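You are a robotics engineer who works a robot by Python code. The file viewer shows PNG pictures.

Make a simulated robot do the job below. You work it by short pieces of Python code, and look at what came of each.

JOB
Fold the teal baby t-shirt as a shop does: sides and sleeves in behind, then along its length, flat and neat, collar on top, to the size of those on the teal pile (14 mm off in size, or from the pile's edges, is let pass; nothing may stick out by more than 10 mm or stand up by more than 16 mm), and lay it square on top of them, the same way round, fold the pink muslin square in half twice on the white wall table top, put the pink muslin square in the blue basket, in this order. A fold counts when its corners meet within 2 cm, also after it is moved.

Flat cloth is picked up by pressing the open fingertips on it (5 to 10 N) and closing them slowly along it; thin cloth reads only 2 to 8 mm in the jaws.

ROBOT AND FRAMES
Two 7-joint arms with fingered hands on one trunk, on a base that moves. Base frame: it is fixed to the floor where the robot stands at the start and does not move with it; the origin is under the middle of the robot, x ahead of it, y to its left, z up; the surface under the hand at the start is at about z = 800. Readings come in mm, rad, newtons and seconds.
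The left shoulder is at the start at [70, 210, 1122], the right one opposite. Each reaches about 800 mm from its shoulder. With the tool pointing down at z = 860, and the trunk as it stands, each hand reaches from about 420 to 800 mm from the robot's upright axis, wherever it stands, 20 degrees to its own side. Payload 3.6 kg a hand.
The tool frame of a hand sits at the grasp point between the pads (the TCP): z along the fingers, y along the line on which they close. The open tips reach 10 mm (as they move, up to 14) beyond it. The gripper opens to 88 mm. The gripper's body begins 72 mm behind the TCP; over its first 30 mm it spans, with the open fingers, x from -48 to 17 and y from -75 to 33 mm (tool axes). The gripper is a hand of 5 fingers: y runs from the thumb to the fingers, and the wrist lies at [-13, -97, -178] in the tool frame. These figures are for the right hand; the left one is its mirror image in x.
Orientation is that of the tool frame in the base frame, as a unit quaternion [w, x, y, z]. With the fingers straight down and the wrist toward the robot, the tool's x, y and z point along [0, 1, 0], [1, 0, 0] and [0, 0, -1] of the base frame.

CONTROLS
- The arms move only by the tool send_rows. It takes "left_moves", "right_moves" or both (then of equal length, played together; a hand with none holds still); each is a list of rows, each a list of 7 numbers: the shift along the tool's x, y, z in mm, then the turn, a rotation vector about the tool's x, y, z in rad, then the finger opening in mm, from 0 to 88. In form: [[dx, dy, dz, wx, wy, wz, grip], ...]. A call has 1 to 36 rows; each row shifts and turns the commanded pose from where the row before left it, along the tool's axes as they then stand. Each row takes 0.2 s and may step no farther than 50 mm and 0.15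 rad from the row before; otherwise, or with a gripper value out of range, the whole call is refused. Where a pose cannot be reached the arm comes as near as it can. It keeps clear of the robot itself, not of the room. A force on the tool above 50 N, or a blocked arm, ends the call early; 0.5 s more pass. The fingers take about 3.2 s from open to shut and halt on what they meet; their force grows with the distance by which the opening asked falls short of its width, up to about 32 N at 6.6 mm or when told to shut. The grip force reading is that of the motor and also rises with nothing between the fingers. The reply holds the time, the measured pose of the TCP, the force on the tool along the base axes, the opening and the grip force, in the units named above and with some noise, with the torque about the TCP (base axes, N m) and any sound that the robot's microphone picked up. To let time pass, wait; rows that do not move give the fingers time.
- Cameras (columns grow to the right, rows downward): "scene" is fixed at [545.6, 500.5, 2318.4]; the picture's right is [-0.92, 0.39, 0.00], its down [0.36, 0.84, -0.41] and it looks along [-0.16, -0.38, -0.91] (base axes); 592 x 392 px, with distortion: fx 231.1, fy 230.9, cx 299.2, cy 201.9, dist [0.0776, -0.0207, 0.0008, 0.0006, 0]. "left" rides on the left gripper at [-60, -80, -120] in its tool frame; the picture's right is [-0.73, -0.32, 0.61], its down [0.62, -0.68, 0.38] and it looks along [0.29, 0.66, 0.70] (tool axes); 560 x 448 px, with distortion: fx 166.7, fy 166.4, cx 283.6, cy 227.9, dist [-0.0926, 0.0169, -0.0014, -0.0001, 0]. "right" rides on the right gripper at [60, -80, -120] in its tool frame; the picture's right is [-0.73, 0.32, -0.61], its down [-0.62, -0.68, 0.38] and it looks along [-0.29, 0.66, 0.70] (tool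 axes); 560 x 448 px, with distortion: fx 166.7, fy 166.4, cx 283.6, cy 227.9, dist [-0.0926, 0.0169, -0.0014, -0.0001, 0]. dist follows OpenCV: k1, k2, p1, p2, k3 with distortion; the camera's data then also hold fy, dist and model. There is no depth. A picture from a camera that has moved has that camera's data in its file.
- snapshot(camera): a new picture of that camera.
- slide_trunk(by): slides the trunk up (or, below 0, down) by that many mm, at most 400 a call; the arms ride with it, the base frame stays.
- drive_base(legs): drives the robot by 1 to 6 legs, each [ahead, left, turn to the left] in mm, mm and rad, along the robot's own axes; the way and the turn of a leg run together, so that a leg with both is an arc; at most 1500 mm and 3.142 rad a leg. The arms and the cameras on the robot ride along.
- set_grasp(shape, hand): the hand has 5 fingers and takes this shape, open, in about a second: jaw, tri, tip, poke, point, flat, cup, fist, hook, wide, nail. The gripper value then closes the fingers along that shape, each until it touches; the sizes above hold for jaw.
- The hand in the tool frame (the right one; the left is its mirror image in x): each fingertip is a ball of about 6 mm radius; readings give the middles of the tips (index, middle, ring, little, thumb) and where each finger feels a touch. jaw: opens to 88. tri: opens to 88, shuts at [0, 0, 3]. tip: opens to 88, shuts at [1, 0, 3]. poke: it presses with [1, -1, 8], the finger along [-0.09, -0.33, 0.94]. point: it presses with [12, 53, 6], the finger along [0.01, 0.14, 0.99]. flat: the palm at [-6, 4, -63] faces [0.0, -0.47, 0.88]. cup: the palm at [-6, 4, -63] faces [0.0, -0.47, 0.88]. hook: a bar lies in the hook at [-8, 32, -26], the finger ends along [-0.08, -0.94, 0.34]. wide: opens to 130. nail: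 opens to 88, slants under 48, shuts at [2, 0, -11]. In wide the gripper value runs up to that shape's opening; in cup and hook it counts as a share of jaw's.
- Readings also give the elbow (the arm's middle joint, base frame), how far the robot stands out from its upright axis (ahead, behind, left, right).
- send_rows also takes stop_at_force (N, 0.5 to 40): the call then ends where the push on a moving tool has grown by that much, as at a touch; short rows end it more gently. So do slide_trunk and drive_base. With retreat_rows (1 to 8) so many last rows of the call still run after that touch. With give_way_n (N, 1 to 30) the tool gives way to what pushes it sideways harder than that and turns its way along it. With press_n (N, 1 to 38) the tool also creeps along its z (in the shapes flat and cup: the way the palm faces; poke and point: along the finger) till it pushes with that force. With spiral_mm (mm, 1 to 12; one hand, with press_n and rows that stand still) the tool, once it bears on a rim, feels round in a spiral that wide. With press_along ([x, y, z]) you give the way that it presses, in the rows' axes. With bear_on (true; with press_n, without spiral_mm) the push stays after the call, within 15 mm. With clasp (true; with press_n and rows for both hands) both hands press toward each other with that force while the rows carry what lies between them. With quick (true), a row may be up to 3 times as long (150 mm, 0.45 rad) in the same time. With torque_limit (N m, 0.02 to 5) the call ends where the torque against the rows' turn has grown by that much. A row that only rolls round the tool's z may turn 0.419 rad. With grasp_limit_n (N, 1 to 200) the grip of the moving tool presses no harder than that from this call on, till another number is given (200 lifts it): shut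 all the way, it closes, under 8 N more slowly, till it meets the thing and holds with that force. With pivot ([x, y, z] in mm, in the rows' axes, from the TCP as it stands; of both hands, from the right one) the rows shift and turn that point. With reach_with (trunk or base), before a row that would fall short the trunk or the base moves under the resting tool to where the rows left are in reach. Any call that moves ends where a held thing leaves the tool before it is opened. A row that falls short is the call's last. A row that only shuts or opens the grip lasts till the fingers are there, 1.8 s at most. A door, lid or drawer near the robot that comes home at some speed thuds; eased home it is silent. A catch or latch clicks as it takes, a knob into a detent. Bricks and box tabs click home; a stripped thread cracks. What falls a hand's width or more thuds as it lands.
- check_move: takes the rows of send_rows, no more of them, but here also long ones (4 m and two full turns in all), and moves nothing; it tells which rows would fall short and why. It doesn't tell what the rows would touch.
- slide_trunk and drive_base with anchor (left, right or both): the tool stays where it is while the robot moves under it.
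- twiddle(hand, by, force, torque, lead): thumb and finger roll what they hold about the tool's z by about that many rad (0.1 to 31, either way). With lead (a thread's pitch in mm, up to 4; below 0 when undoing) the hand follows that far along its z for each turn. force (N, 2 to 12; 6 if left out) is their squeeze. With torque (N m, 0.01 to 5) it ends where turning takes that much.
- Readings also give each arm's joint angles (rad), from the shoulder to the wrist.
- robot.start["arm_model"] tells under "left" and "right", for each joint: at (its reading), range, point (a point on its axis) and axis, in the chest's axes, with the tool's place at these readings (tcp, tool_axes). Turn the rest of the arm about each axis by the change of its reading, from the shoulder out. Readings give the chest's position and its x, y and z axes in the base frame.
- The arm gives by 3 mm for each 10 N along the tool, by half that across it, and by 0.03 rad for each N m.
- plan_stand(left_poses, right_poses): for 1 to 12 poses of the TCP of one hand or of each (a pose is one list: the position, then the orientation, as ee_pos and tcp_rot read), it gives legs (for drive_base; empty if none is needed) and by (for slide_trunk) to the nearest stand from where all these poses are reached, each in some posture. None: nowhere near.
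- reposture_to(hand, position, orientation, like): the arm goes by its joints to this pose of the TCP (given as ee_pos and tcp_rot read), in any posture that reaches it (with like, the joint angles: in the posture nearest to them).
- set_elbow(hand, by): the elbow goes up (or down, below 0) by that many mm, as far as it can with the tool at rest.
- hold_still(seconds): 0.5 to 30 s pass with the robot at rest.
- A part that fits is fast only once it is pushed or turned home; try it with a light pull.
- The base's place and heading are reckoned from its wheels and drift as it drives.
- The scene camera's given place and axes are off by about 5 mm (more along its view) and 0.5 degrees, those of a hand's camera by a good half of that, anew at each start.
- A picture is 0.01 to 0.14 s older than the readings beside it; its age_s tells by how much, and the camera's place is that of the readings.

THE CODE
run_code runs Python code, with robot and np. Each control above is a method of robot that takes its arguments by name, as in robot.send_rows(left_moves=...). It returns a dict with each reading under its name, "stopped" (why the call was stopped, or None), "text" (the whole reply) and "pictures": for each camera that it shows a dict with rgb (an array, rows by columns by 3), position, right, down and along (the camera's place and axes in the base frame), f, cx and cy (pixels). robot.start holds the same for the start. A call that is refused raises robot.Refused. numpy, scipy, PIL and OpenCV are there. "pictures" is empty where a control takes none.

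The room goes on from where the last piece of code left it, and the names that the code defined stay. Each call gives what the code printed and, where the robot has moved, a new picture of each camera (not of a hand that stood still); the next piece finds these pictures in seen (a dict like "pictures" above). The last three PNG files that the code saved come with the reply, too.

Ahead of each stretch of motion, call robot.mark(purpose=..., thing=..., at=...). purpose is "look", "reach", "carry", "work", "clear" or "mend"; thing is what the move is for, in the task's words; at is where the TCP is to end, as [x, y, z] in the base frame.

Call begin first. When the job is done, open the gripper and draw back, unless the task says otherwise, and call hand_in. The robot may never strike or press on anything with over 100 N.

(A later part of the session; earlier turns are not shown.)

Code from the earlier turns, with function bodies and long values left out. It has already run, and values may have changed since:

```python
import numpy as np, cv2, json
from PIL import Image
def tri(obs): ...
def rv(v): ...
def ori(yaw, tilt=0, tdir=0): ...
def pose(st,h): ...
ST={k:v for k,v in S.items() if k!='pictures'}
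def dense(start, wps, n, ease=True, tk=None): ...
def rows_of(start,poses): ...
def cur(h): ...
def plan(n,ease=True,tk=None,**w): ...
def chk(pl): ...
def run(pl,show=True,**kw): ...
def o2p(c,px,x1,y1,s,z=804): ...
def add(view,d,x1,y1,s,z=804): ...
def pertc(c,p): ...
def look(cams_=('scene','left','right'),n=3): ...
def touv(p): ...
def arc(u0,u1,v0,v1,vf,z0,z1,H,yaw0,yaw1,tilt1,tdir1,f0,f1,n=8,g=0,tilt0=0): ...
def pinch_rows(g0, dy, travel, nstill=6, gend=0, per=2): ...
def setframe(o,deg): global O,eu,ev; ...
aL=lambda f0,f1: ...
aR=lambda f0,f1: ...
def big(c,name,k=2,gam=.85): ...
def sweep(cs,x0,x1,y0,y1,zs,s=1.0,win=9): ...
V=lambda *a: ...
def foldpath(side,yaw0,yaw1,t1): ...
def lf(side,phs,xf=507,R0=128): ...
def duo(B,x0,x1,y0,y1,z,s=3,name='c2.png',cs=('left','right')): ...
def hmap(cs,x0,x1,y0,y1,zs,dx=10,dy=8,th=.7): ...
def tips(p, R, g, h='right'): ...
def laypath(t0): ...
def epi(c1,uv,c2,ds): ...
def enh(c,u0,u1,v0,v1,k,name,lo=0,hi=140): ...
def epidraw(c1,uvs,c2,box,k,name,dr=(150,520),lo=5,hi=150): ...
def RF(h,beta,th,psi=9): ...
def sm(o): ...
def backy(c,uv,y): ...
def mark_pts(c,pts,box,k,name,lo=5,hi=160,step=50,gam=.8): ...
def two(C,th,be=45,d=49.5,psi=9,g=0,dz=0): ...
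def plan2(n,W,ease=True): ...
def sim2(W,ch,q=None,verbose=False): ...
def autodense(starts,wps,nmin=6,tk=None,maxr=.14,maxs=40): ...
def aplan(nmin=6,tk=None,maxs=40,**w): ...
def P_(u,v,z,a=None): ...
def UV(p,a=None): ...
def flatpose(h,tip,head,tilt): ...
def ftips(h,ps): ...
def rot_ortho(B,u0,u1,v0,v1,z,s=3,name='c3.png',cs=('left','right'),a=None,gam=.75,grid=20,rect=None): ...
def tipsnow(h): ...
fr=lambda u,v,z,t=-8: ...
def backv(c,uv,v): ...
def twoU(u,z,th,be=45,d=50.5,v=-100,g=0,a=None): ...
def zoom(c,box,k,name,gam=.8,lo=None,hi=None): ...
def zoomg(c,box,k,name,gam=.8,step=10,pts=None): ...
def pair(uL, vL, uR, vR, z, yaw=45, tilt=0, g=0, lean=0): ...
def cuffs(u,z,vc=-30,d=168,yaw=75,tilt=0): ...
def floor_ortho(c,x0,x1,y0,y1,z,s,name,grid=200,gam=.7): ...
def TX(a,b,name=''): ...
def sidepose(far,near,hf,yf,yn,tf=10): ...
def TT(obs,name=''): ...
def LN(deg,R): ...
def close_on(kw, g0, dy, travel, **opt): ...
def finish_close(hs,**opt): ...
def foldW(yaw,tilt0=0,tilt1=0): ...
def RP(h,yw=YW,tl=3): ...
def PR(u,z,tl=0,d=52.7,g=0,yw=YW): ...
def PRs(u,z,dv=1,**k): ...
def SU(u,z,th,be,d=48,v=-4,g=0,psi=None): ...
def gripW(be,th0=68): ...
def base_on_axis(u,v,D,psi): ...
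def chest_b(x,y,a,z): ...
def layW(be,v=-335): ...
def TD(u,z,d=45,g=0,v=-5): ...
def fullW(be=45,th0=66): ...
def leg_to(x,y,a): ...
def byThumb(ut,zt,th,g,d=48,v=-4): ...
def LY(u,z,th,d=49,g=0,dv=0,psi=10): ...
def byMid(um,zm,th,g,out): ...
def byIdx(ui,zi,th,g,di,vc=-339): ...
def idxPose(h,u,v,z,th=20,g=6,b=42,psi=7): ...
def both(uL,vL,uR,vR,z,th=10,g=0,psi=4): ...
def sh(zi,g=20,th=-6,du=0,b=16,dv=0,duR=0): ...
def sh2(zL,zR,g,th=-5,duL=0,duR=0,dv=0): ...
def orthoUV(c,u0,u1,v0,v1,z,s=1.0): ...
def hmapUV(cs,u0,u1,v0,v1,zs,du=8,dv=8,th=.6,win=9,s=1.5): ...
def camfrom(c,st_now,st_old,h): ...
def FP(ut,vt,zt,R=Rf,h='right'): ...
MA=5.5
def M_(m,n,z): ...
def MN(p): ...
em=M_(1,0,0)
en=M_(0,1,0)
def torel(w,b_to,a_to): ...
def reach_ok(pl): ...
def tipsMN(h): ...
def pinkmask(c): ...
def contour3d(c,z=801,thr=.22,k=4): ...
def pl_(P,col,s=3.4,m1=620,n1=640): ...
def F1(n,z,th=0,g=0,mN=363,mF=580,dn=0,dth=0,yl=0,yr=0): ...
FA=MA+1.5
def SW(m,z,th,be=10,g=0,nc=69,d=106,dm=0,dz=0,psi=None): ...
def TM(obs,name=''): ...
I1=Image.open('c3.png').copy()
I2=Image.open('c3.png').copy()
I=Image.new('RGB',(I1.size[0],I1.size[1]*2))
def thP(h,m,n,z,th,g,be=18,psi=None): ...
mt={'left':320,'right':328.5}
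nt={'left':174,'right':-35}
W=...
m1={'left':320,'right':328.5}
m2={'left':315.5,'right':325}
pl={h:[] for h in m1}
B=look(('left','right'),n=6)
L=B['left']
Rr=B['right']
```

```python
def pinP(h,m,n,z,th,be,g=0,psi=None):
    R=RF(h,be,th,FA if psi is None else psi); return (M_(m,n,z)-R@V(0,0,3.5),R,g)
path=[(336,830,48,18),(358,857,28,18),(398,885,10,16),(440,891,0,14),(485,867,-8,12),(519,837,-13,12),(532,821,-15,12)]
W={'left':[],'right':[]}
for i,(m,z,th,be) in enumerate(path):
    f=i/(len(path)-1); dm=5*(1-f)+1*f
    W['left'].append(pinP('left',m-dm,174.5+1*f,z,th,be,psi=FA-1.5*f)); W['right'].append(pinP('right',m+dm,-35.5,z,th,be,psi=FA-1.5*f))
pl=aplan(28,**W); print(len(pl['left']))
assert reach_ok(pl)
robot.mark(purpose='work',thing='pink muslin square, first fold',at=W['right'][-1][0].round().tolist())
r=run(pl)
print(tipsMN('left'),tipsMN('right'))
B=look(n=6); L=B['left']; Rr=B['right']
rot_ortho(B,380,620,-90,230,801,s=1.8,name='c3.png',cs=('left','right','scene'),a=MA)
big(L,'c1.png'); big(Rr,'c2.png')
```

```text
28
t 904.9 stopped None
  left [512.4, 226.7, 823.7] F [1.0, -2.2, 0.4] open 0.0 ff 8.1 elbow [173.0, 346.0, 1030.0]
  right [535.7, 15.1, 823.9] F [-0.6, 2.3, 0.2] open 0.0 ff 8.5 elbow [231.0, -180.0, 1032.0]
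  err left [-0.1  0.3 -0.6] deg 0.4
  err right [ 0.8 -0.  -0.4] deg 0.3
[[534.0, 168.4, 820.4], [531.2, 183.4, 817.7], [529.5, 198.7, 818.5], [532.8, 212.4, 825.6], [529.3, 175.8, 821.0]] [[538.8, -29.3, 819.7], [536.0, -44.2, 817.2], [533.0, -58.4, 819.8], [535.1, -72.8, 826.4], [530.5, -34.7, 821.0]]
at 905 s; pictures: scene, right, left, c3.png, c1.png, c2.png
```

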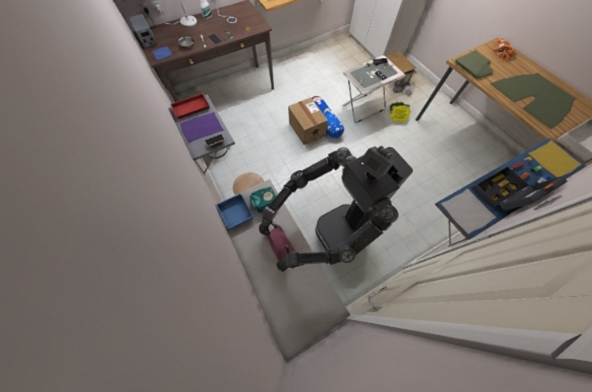

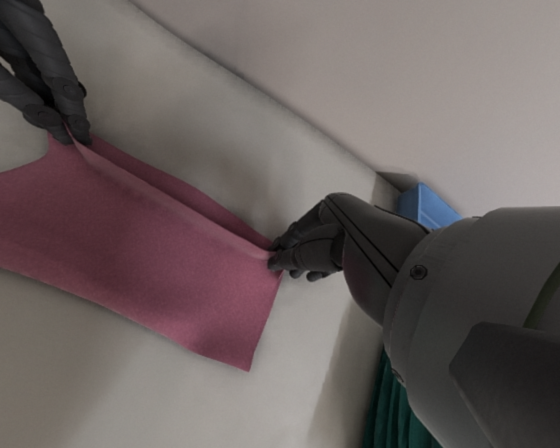

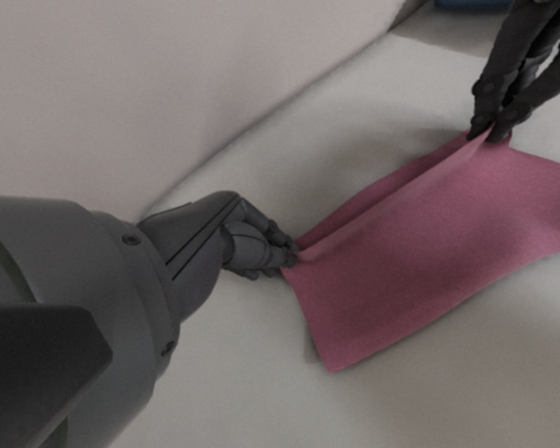

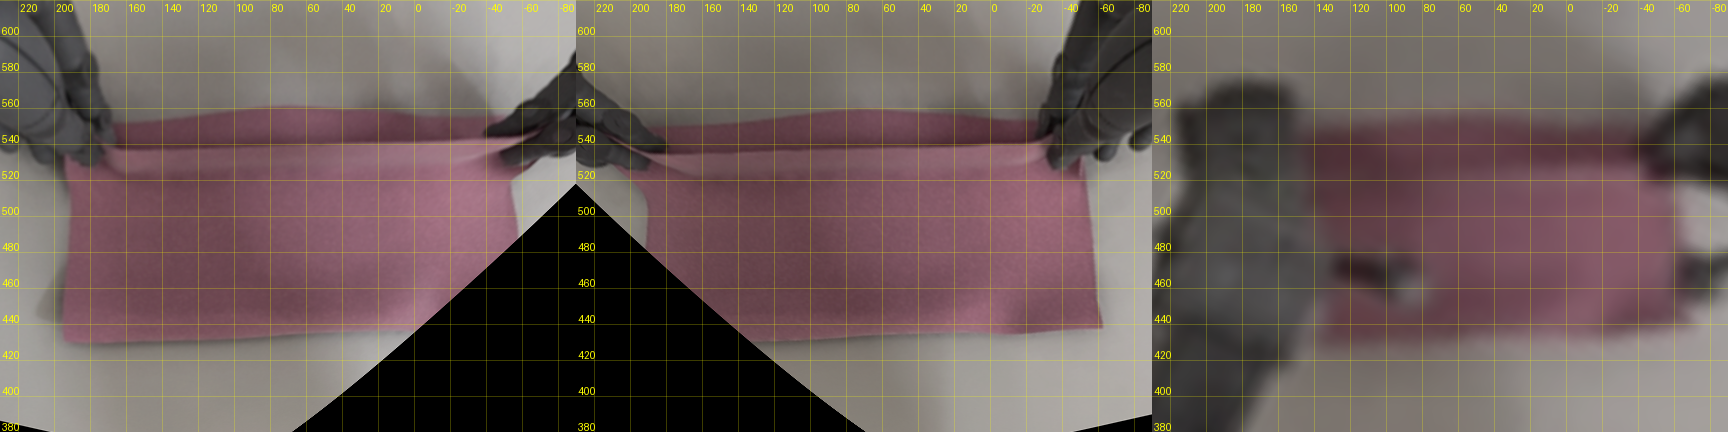

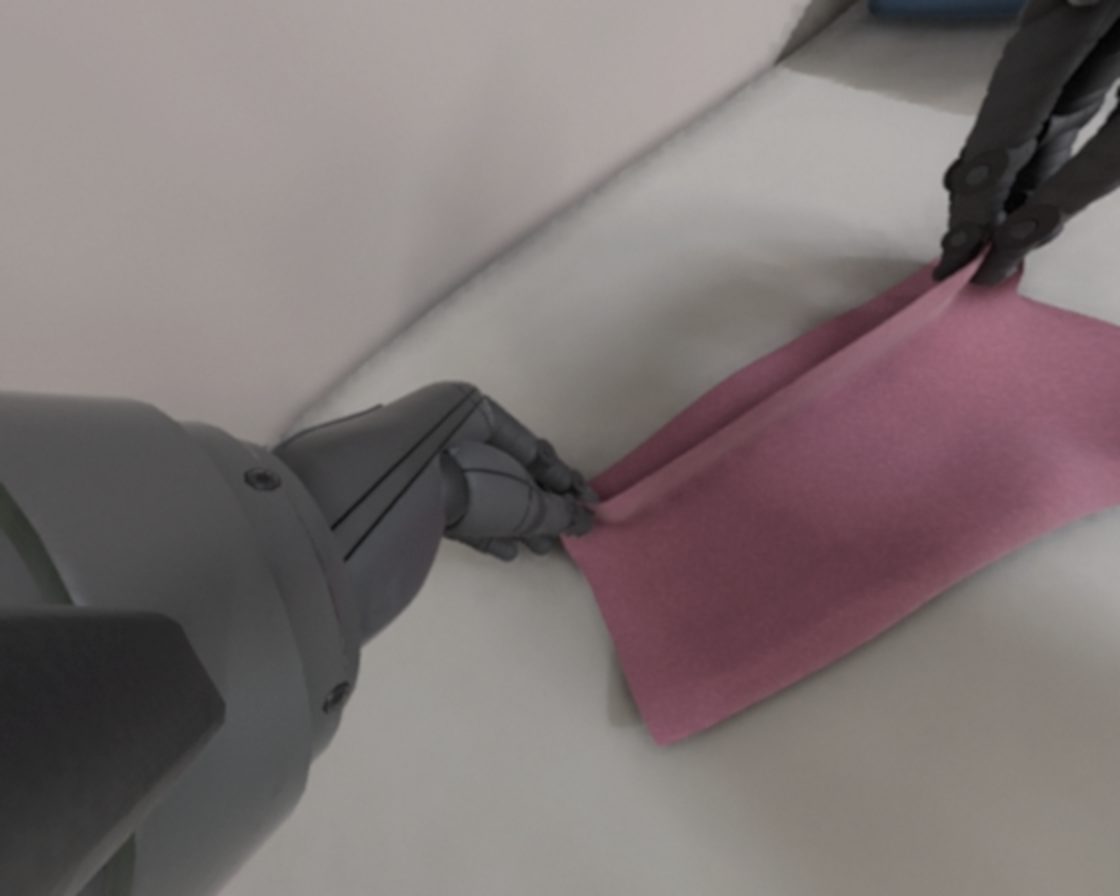

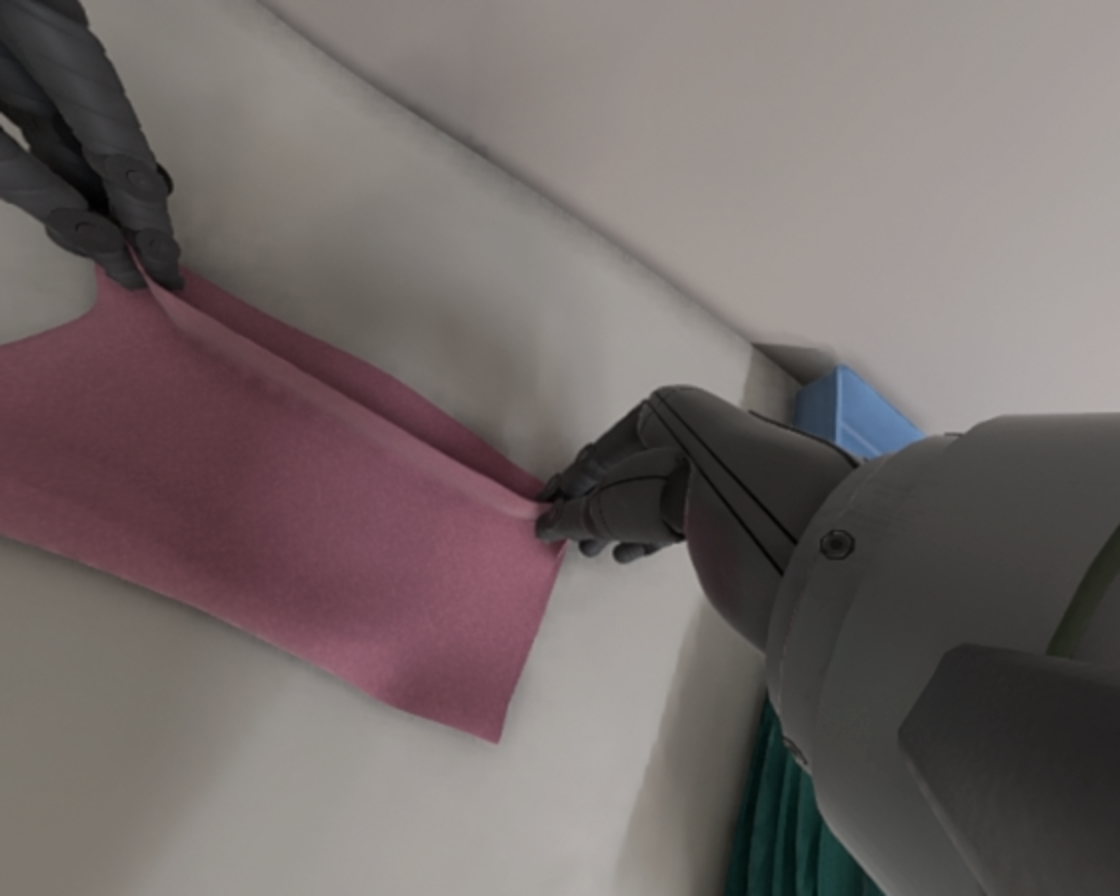

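```python
pl={}
for h in ['left','right']:
    p,R,_=cur(h); y=R[:,1]
    a=p-em*3.5-V(0,0,2); b=p-em*2.5-V(0,0,6)
    q=[(p+(a-p)*.5,R,0),(a,R,0),(0.5*(a+b),R,0),(b,R,0)]
    for k in range(5): q.append((b+em*min(12,3.2*k)+V(0,0,.9*k),R,24))
    last=q[-1]
    R2=RF(h,12,0,FA)
    q+=dense(last,[(last[0]+em*16+V(0,0,3),R,24),(last[0]+em*26+V(0,0,22),R,24),(last[0]+em*5+V(0,0,75),R2,24)],12,True,None)
    pl[h]=q
assert reach_ok(pl)
print([round(float(tips(*x)[:,2].min()),1) for x in pl['right']])
robot.mark(purpose='clear',thing='pink muslin square',at=pl['right'][-1][0].round().tolist())
r=run(pl)
B=look(n=6); L=B['left']; Rr=B['right']
rot_ortho(B,400,590,-90,230,803,s=2,name='c3.png',cs=('left','right','scene'),a=MA)
big(L,'c1.png'); big(Rr,'c2.png')
```

```text
[815.8, 814.8, 812.8, 810.8, 807.7, 808.6, 809.5, 810.4, 811.3, 811.5, 812.3, 814.8, 826.8, 840.9, 854.8, 867.6, 877.5, 884.2, 888.0, 890.0, 891.1]
t 910.1 stopped None
  left [527.0, 227.7, 896.6] F [0.9, -0.6, 0.2] open 24.1 ff 0.0 elbow [158.0, 387.0, 1031.0]
  right [550.7, 16.6, 896.5] F [0.2, 0.3, 0.1] open 22.8 ff 0.1 elbow [227.0, -221.0, 1039.0]
  err left [ 0.2 -0.4  0.3] deg 0.5
  err right [0.6 0.1 0. ] deg 0.5
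at 910 s; pictures: scene, right, left, c3.png, c1.png, c2.png
```

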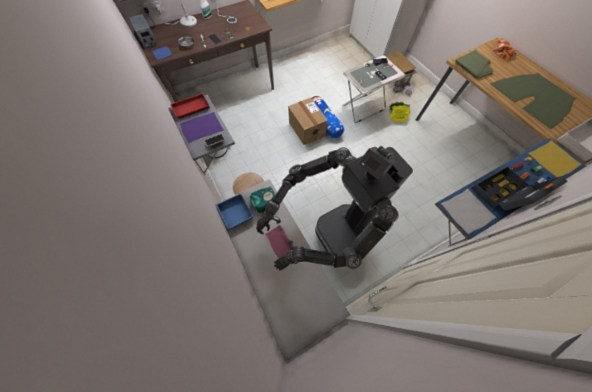

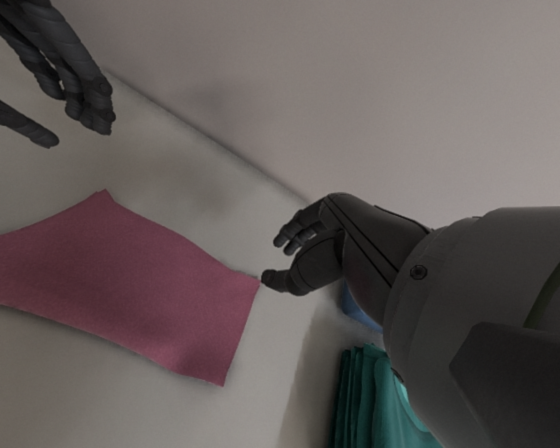

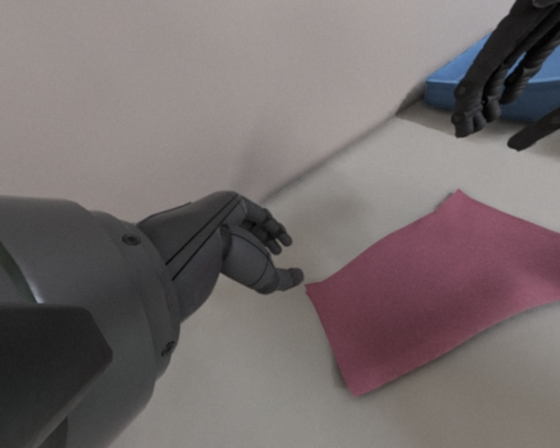

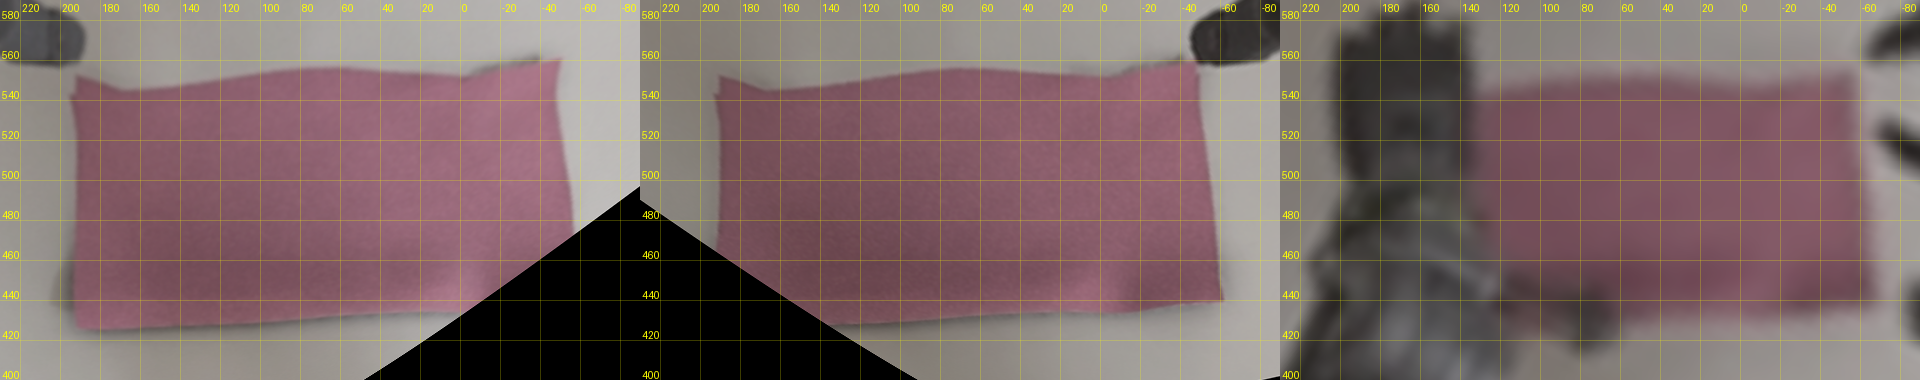

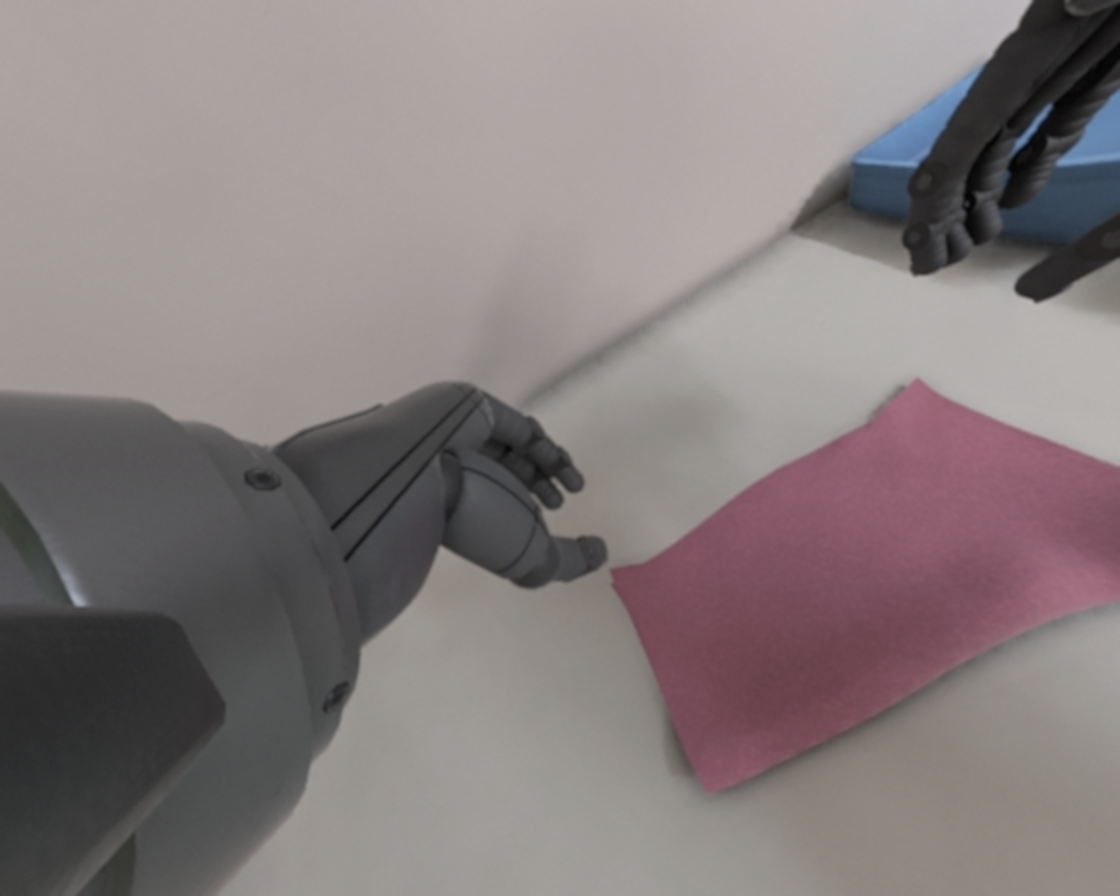

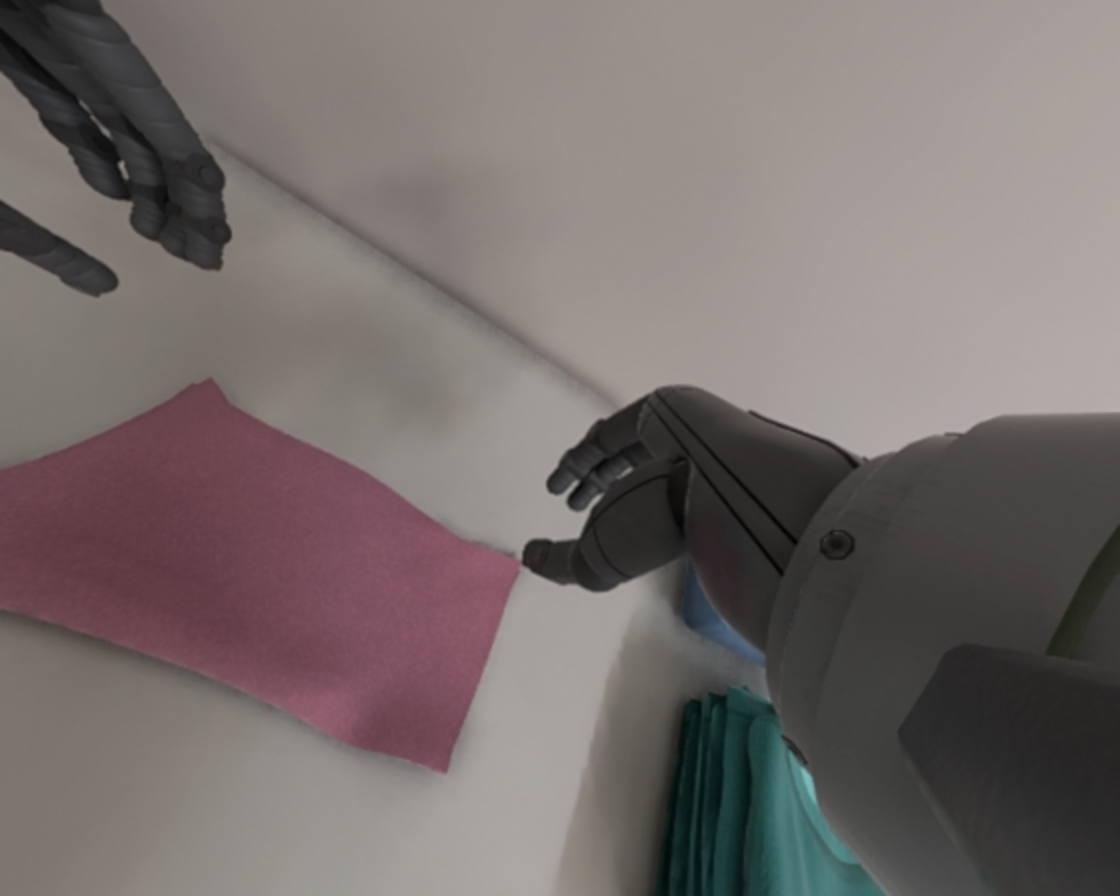

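```python
B=look(('left','right'),n=12); L=B['left']; Rr=B['right']
def orthoC(c,m0,m1,n0,n1,z,s):
    rot_ortho({'a':c},m0,m1,n0,n1,z,s=s,name='t.png',cs=('a',),a=MA,gam=1,grid=10)
    im=np.array(Image.open('t.png')).astype(float); lo,hi=np.percentile(im,1),np.percentile(im,97)
    return np.clip((im-lo)/(hi-lo),0,1)*255
def tiles(specs,name):
    rows=[np.hstack([orthoC(*s) for s in row]) for row in specs]
    Image.fromarray(np.vstack(rows).astype(np.uint8)).save(name)
tiles([[(L,515,575,130,210,802,7),(Rr,515,575,130,210,802,7)],[(L,515,575,-65,15,802,7),(Rr,515,575,-65,15,802,7)]],'c1.png')
hmapUV_old=hmapUV
```

```text
at 910 s; pictures: t.png, c1.png
```

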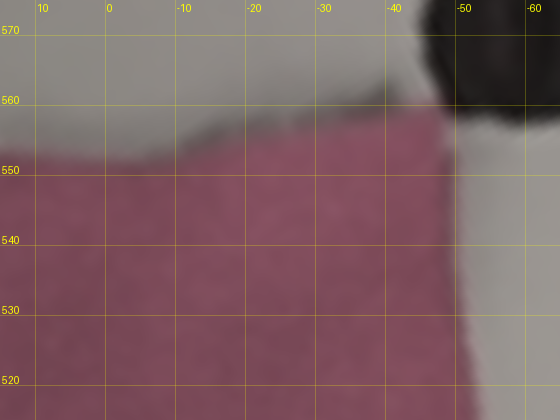

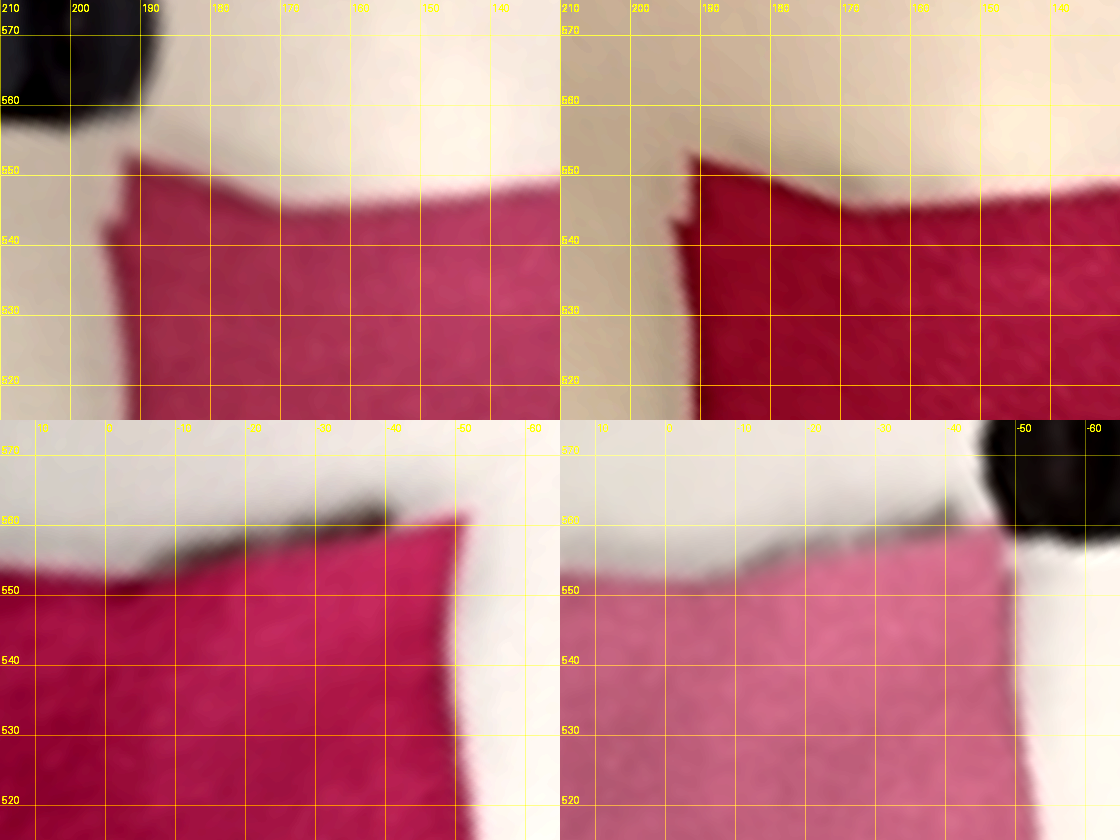

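```python
for y0 in (45,60,75):
    st_=(M_(490,66,822),ori(MA+3+y0,0),88); en_=(M_(435,66,810),ori(MA+1.5+y0-90,0),88)
    obs=SW(280,868,38,24,30,d=120)['left']
    pl=aplan(10,right=[(M_(505,40,870),ori(MA+y0*.6,0),70),st_],left=[(M_(400,185,900),RF('left',18,15,FA),30),obs])
    n1=len(pl['right'])
    pr={'right':pl['right']+dense(st_,[(M_(490,66,810),st_[1],88),(M_(478,66,810),ori(MA+2+y0-55,0),88),en_],18,True,None)}
    print(y0,n1,reach_ok(pl),reach_ok(pr),np.round(MN(tips(*st_))[[0,1,2,4],:2]).tolist())
```

```text
45 12 True True [[520.0, 106.0], [530.0, 97.0], [541.0, 89.0], [456.0, 28.0]]
60 14 True True [[509.0, 113.0], [520.0, 107.0], [533.0, 101.0], [467.0, 21.0]]
75 17 True True [[496.0, 116.0], [509.0, 113.0], [523.0, 111.0], [479.0, 16.0]]
at 910 s; pictures: scene
```

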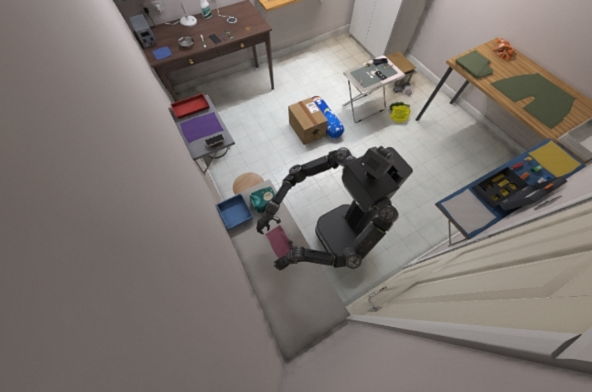

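```python
y0=75
def RT(y): return ori(y,1,y)
st_=(M_(489,66,819),RT(MA+3+y0),88)
obs=SW(280,868,38,24,30,d=120)['left']
pl=aplan(10,right=[(M_(508,35,872),ori(MA+y0*.6,0),80),st_],left=[(M_(400,185,900),RF('left',18,15,FA),30),obs])
assert reach_ok(pl)
robot.mark(purpose='reach',thing='pink muslin square',at=M_(489,66,812).round().tolist())
r=run(pl)
z=pose(ST,'right')[0][2]
pl=plan(26,tk=[0,.5,.8,1],right=[(M_(484,66,z),RT(MA+3+y0-48),88),(M_(463,66,z),RT(MA+3+y0-80),88),(M_(437,66,z),RT(MA+1.5+y0-90),88)])
pl['right']=[cur('right')]*5+pl['right']
assert reach_ok(pl); chk(pl)
robot.mark(purpose='work',thing='pink muslin square, turn it for the second fold',at=M_(437,66,812).round().tolist())
r=run(pl,press_n=6)
print(tipsMN('right'))
B=look(n=6); L=B['left']; Rr=B['right']
rot_ortho(B,280,600,-60,200,802,s=2,name='c3.png',cs=('left','right','scene'),a=MA)
big(L,'c1.png'); big(Rr,'c2.png')
```

```text
t 914.9 stopped None
  left [257.1, 214.5, 866.5] F [2.5, -1.3, 0.4] open 30.3 ff 0.1 elbow [-131.0, 484.0, 952.0]
  right [481.8, 112.9, 819.1] F [-0.9, 0.7, 0.6] open 83.0 ff 0.0 elbow [233.0, -142.0, 1031.0]
  err right [1.4 0.3 0.1] deg 0.3
  err left [-0.4 -0.2 -1.5] deg 0.3
right_moves max step 5.1 rot 0.125
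every row is in reach
right fingertips at the last pose, as now bent (base frame): [[478.0, 106.0, 817.0], [476.0, 92.0, 817.0], [475.0, 78.0, 820.0], [468.0, 66.0, 834.0], [379.0, 115.0, 817.0]]
t 921.7 stopped None
  left [256.8, 214.7, 867.0] F [2.3, -1.3, 0.5] open 30.3 ff 0.1 elbow [-130.0, 484.0, 952.0]
  right [428.3, 107.9, 809.3] F [0.1, 1.7, 7.4] open 82.3 ff 0.0 elbow [228.0, -165.0, 1024.0]
  err right [-0.4  0.3 -9.8] deg 0.3
[[485.9, 59.5, 807.7], [483.0, 45.6, 807.5], [480.1, 32.3, 810.5], [474.9, 19.4, 825.8], [386.9, 78.8, 807.5]]
at 922 s; pictures: scene, right, left, c3.png, c1.png, c2.png
```

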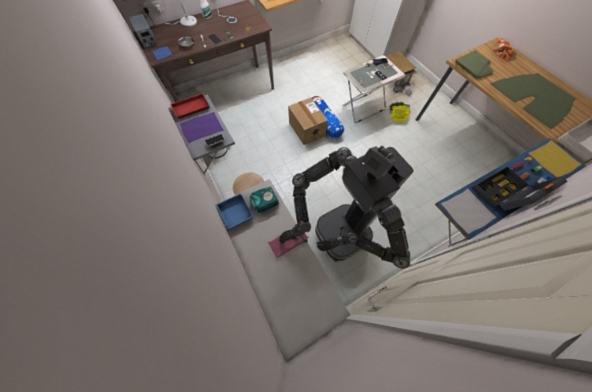

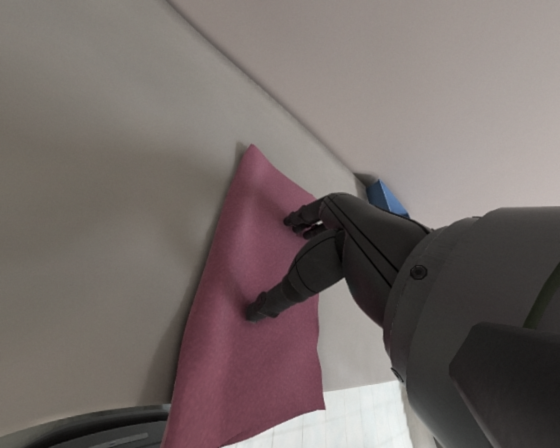

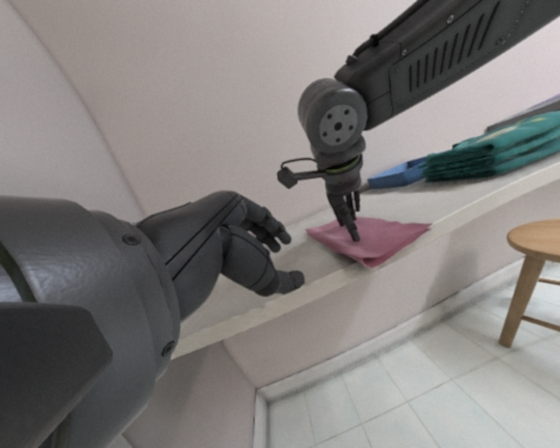

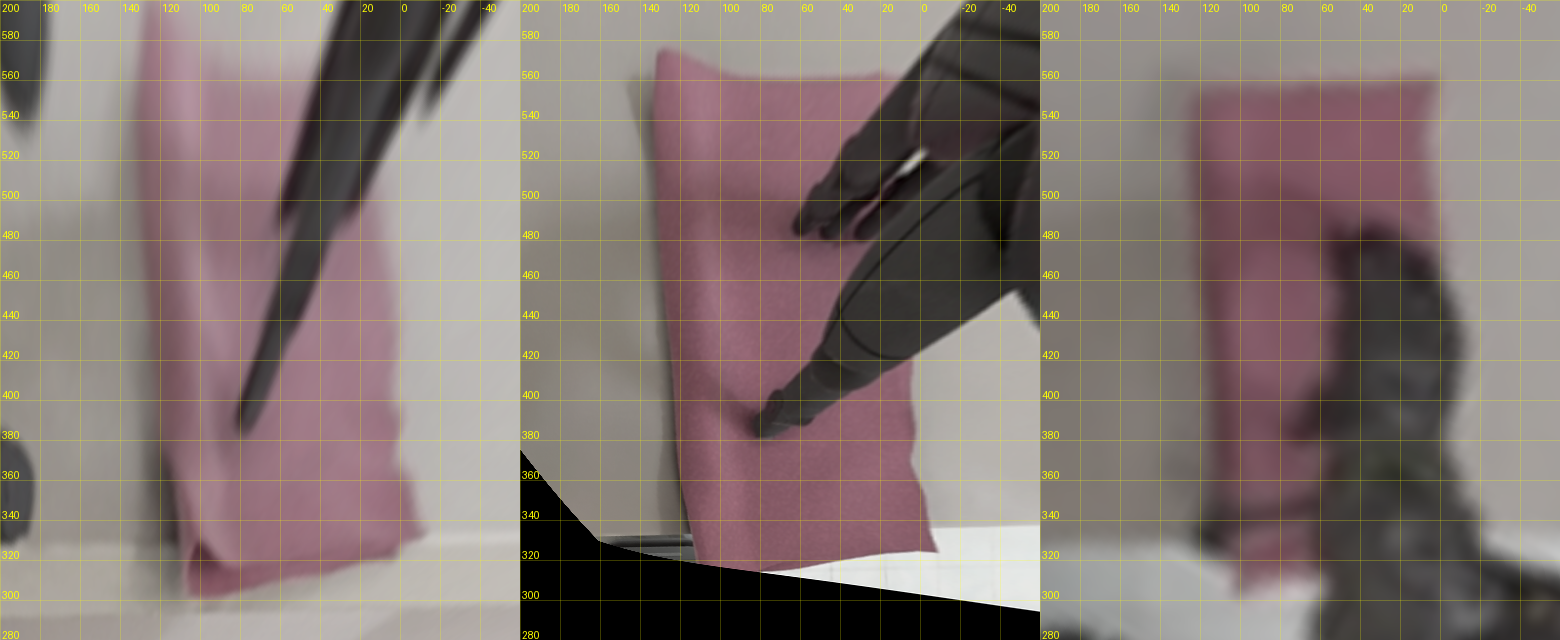

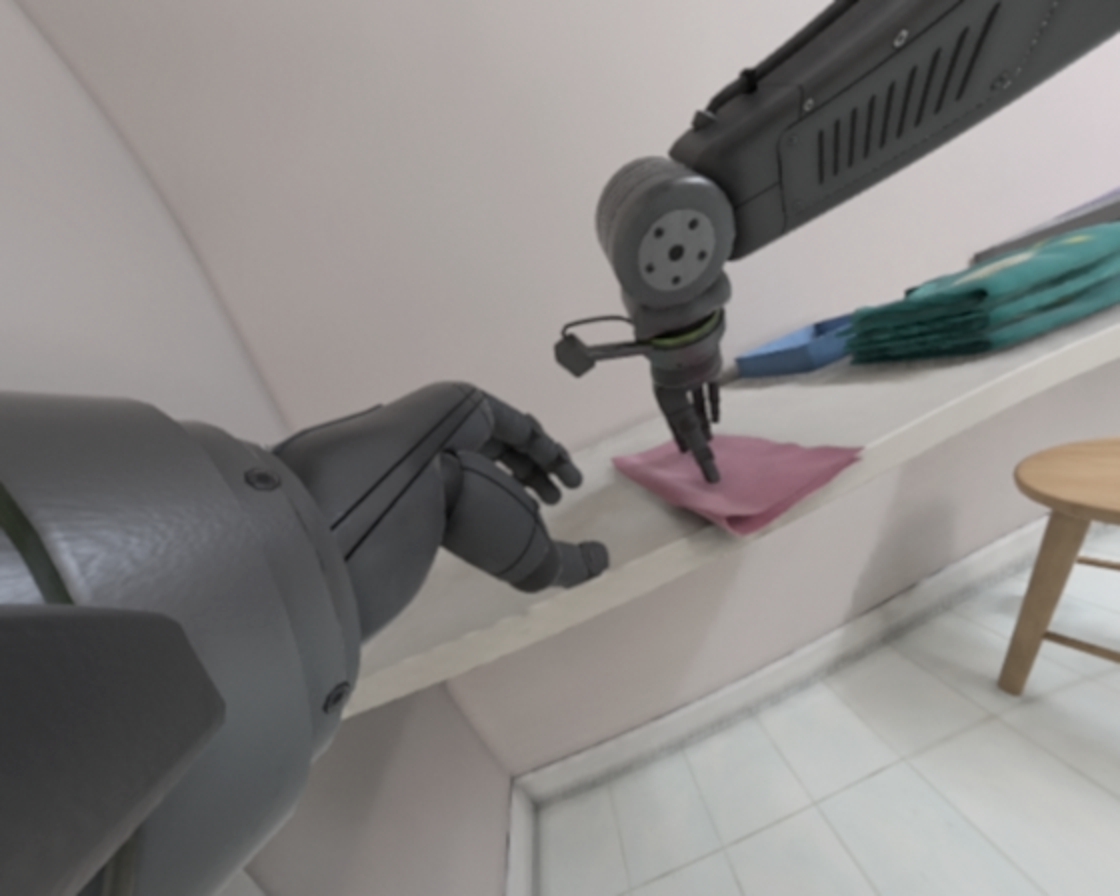

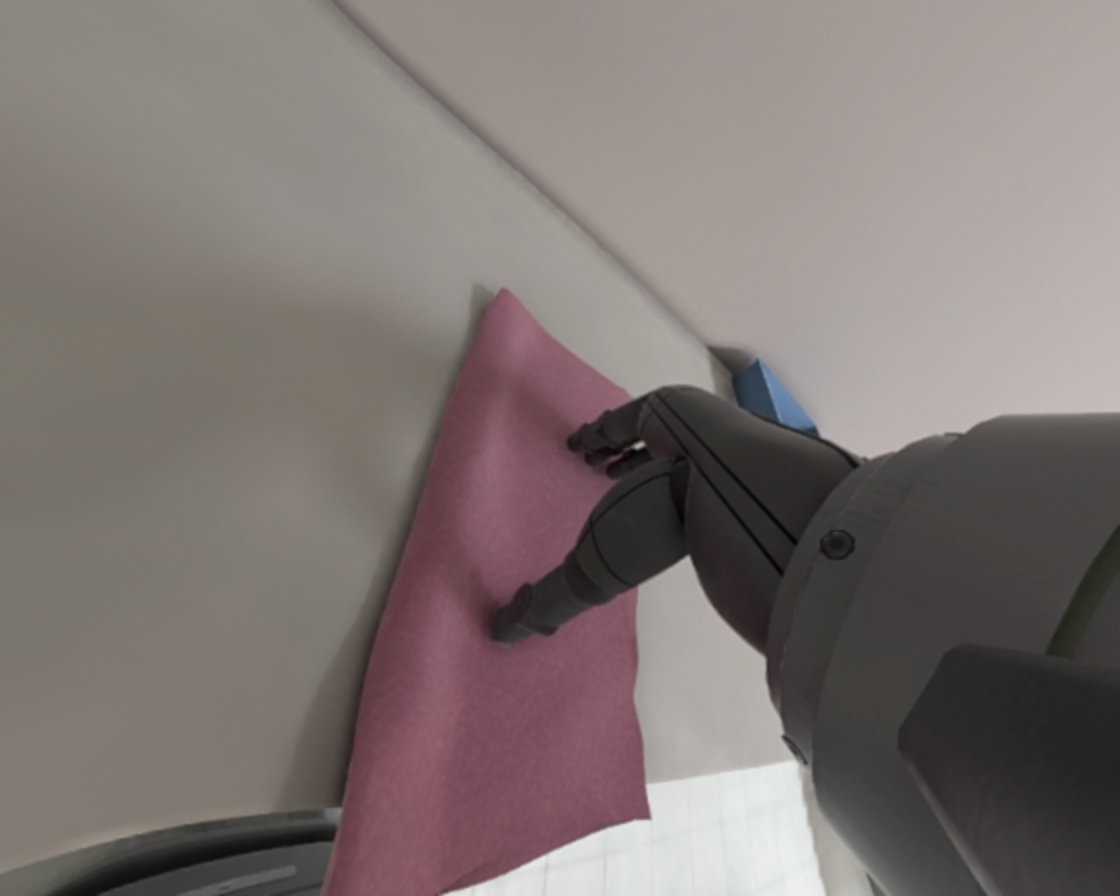

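```python
p,R,_=cur('right')
pl=plan(5,right=[(p-em*4,rv([0,0,np.radians(-4.5)])@R,88)])
assert reach_ok(pl)
r=run(pl,press_n=6)
# lift off and come round to the near edge
p,R,_=cur('right')
pre=SW(278,868,38,24,36,nc=58,d=48)
W={'right':[(p+V(0,0,25),R,88),(M_(360,25,880),RF('right',14,18,FA-6),50),pre['right']],'left':[(cur('left')[0],cur('left')[1],36),(0.5*(cur('left')[0]+pre['left'][0])+en*15,cur('left')[1],36),pre['left']]}
pl=aplan(14,tk=[0,.2,.62,1],**W); print(len(pl['left']))
print([int(np.linalg.norm(a[0]+a[1]@V(-60,-80,-120)-b[0]-b[1]@V(60,-80,-120))) for a,b in zip(pl['left'],pl['right'])])
assert reach_ok(pl)
robot.mark(purpose='reach',thing='pink muslin square, near corners of the strip',at=M_(333,14,797).round().tolist())
r=run(pl)
B=look(n=8); L=B['left']; Rr=B['right']
rot_ortho(B,280,600,-60,200,802,s=2,name='c3.png',cs=('left','right','scene'),a=MA)
big(L,'c1.png'); big(Rr,'c2.png')
```

```text
t 923.4 stopped None
  left [256.8, 214.4, 867.1] F [2.3, -1.4, 0.6] open 30.3 ff 0.1 elbow [-130.0, 484.0, 952.0]
  right [424.5, 107.3, 809.5] F [0.1, 0.8, 5.9] open 81.3 ff 0.1 elbow [242.0, -158.0, 1052.0]
  err right [ 0.2 -0.2  0.2] deg 0.3
14
[243, 243, 244, 245, 235, 210, 180, 154, 130, 111, 97, 89, 86, 84]
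t 927.7 stopped None
  left [266.0, 131.6, 868.2] F [2.2, -0.6, 0.6] open 35.7 ff 0.2 elbow [-100.0, 420.0, 901.0]
  right [276.9, 37.4, 865.7] F [0.0, 0.3, 0.6] open 35.0 ff 0.2 elbow [174.0, -329.0, 1046.0]
  err right [-0.1  0.7 -2.3] deg 0.1
  err left [ 0.7 -0.4  0.2] deg 0.3
at 928 s; pictures: scene, right, left, c3.png, c1.png, c2.png
```

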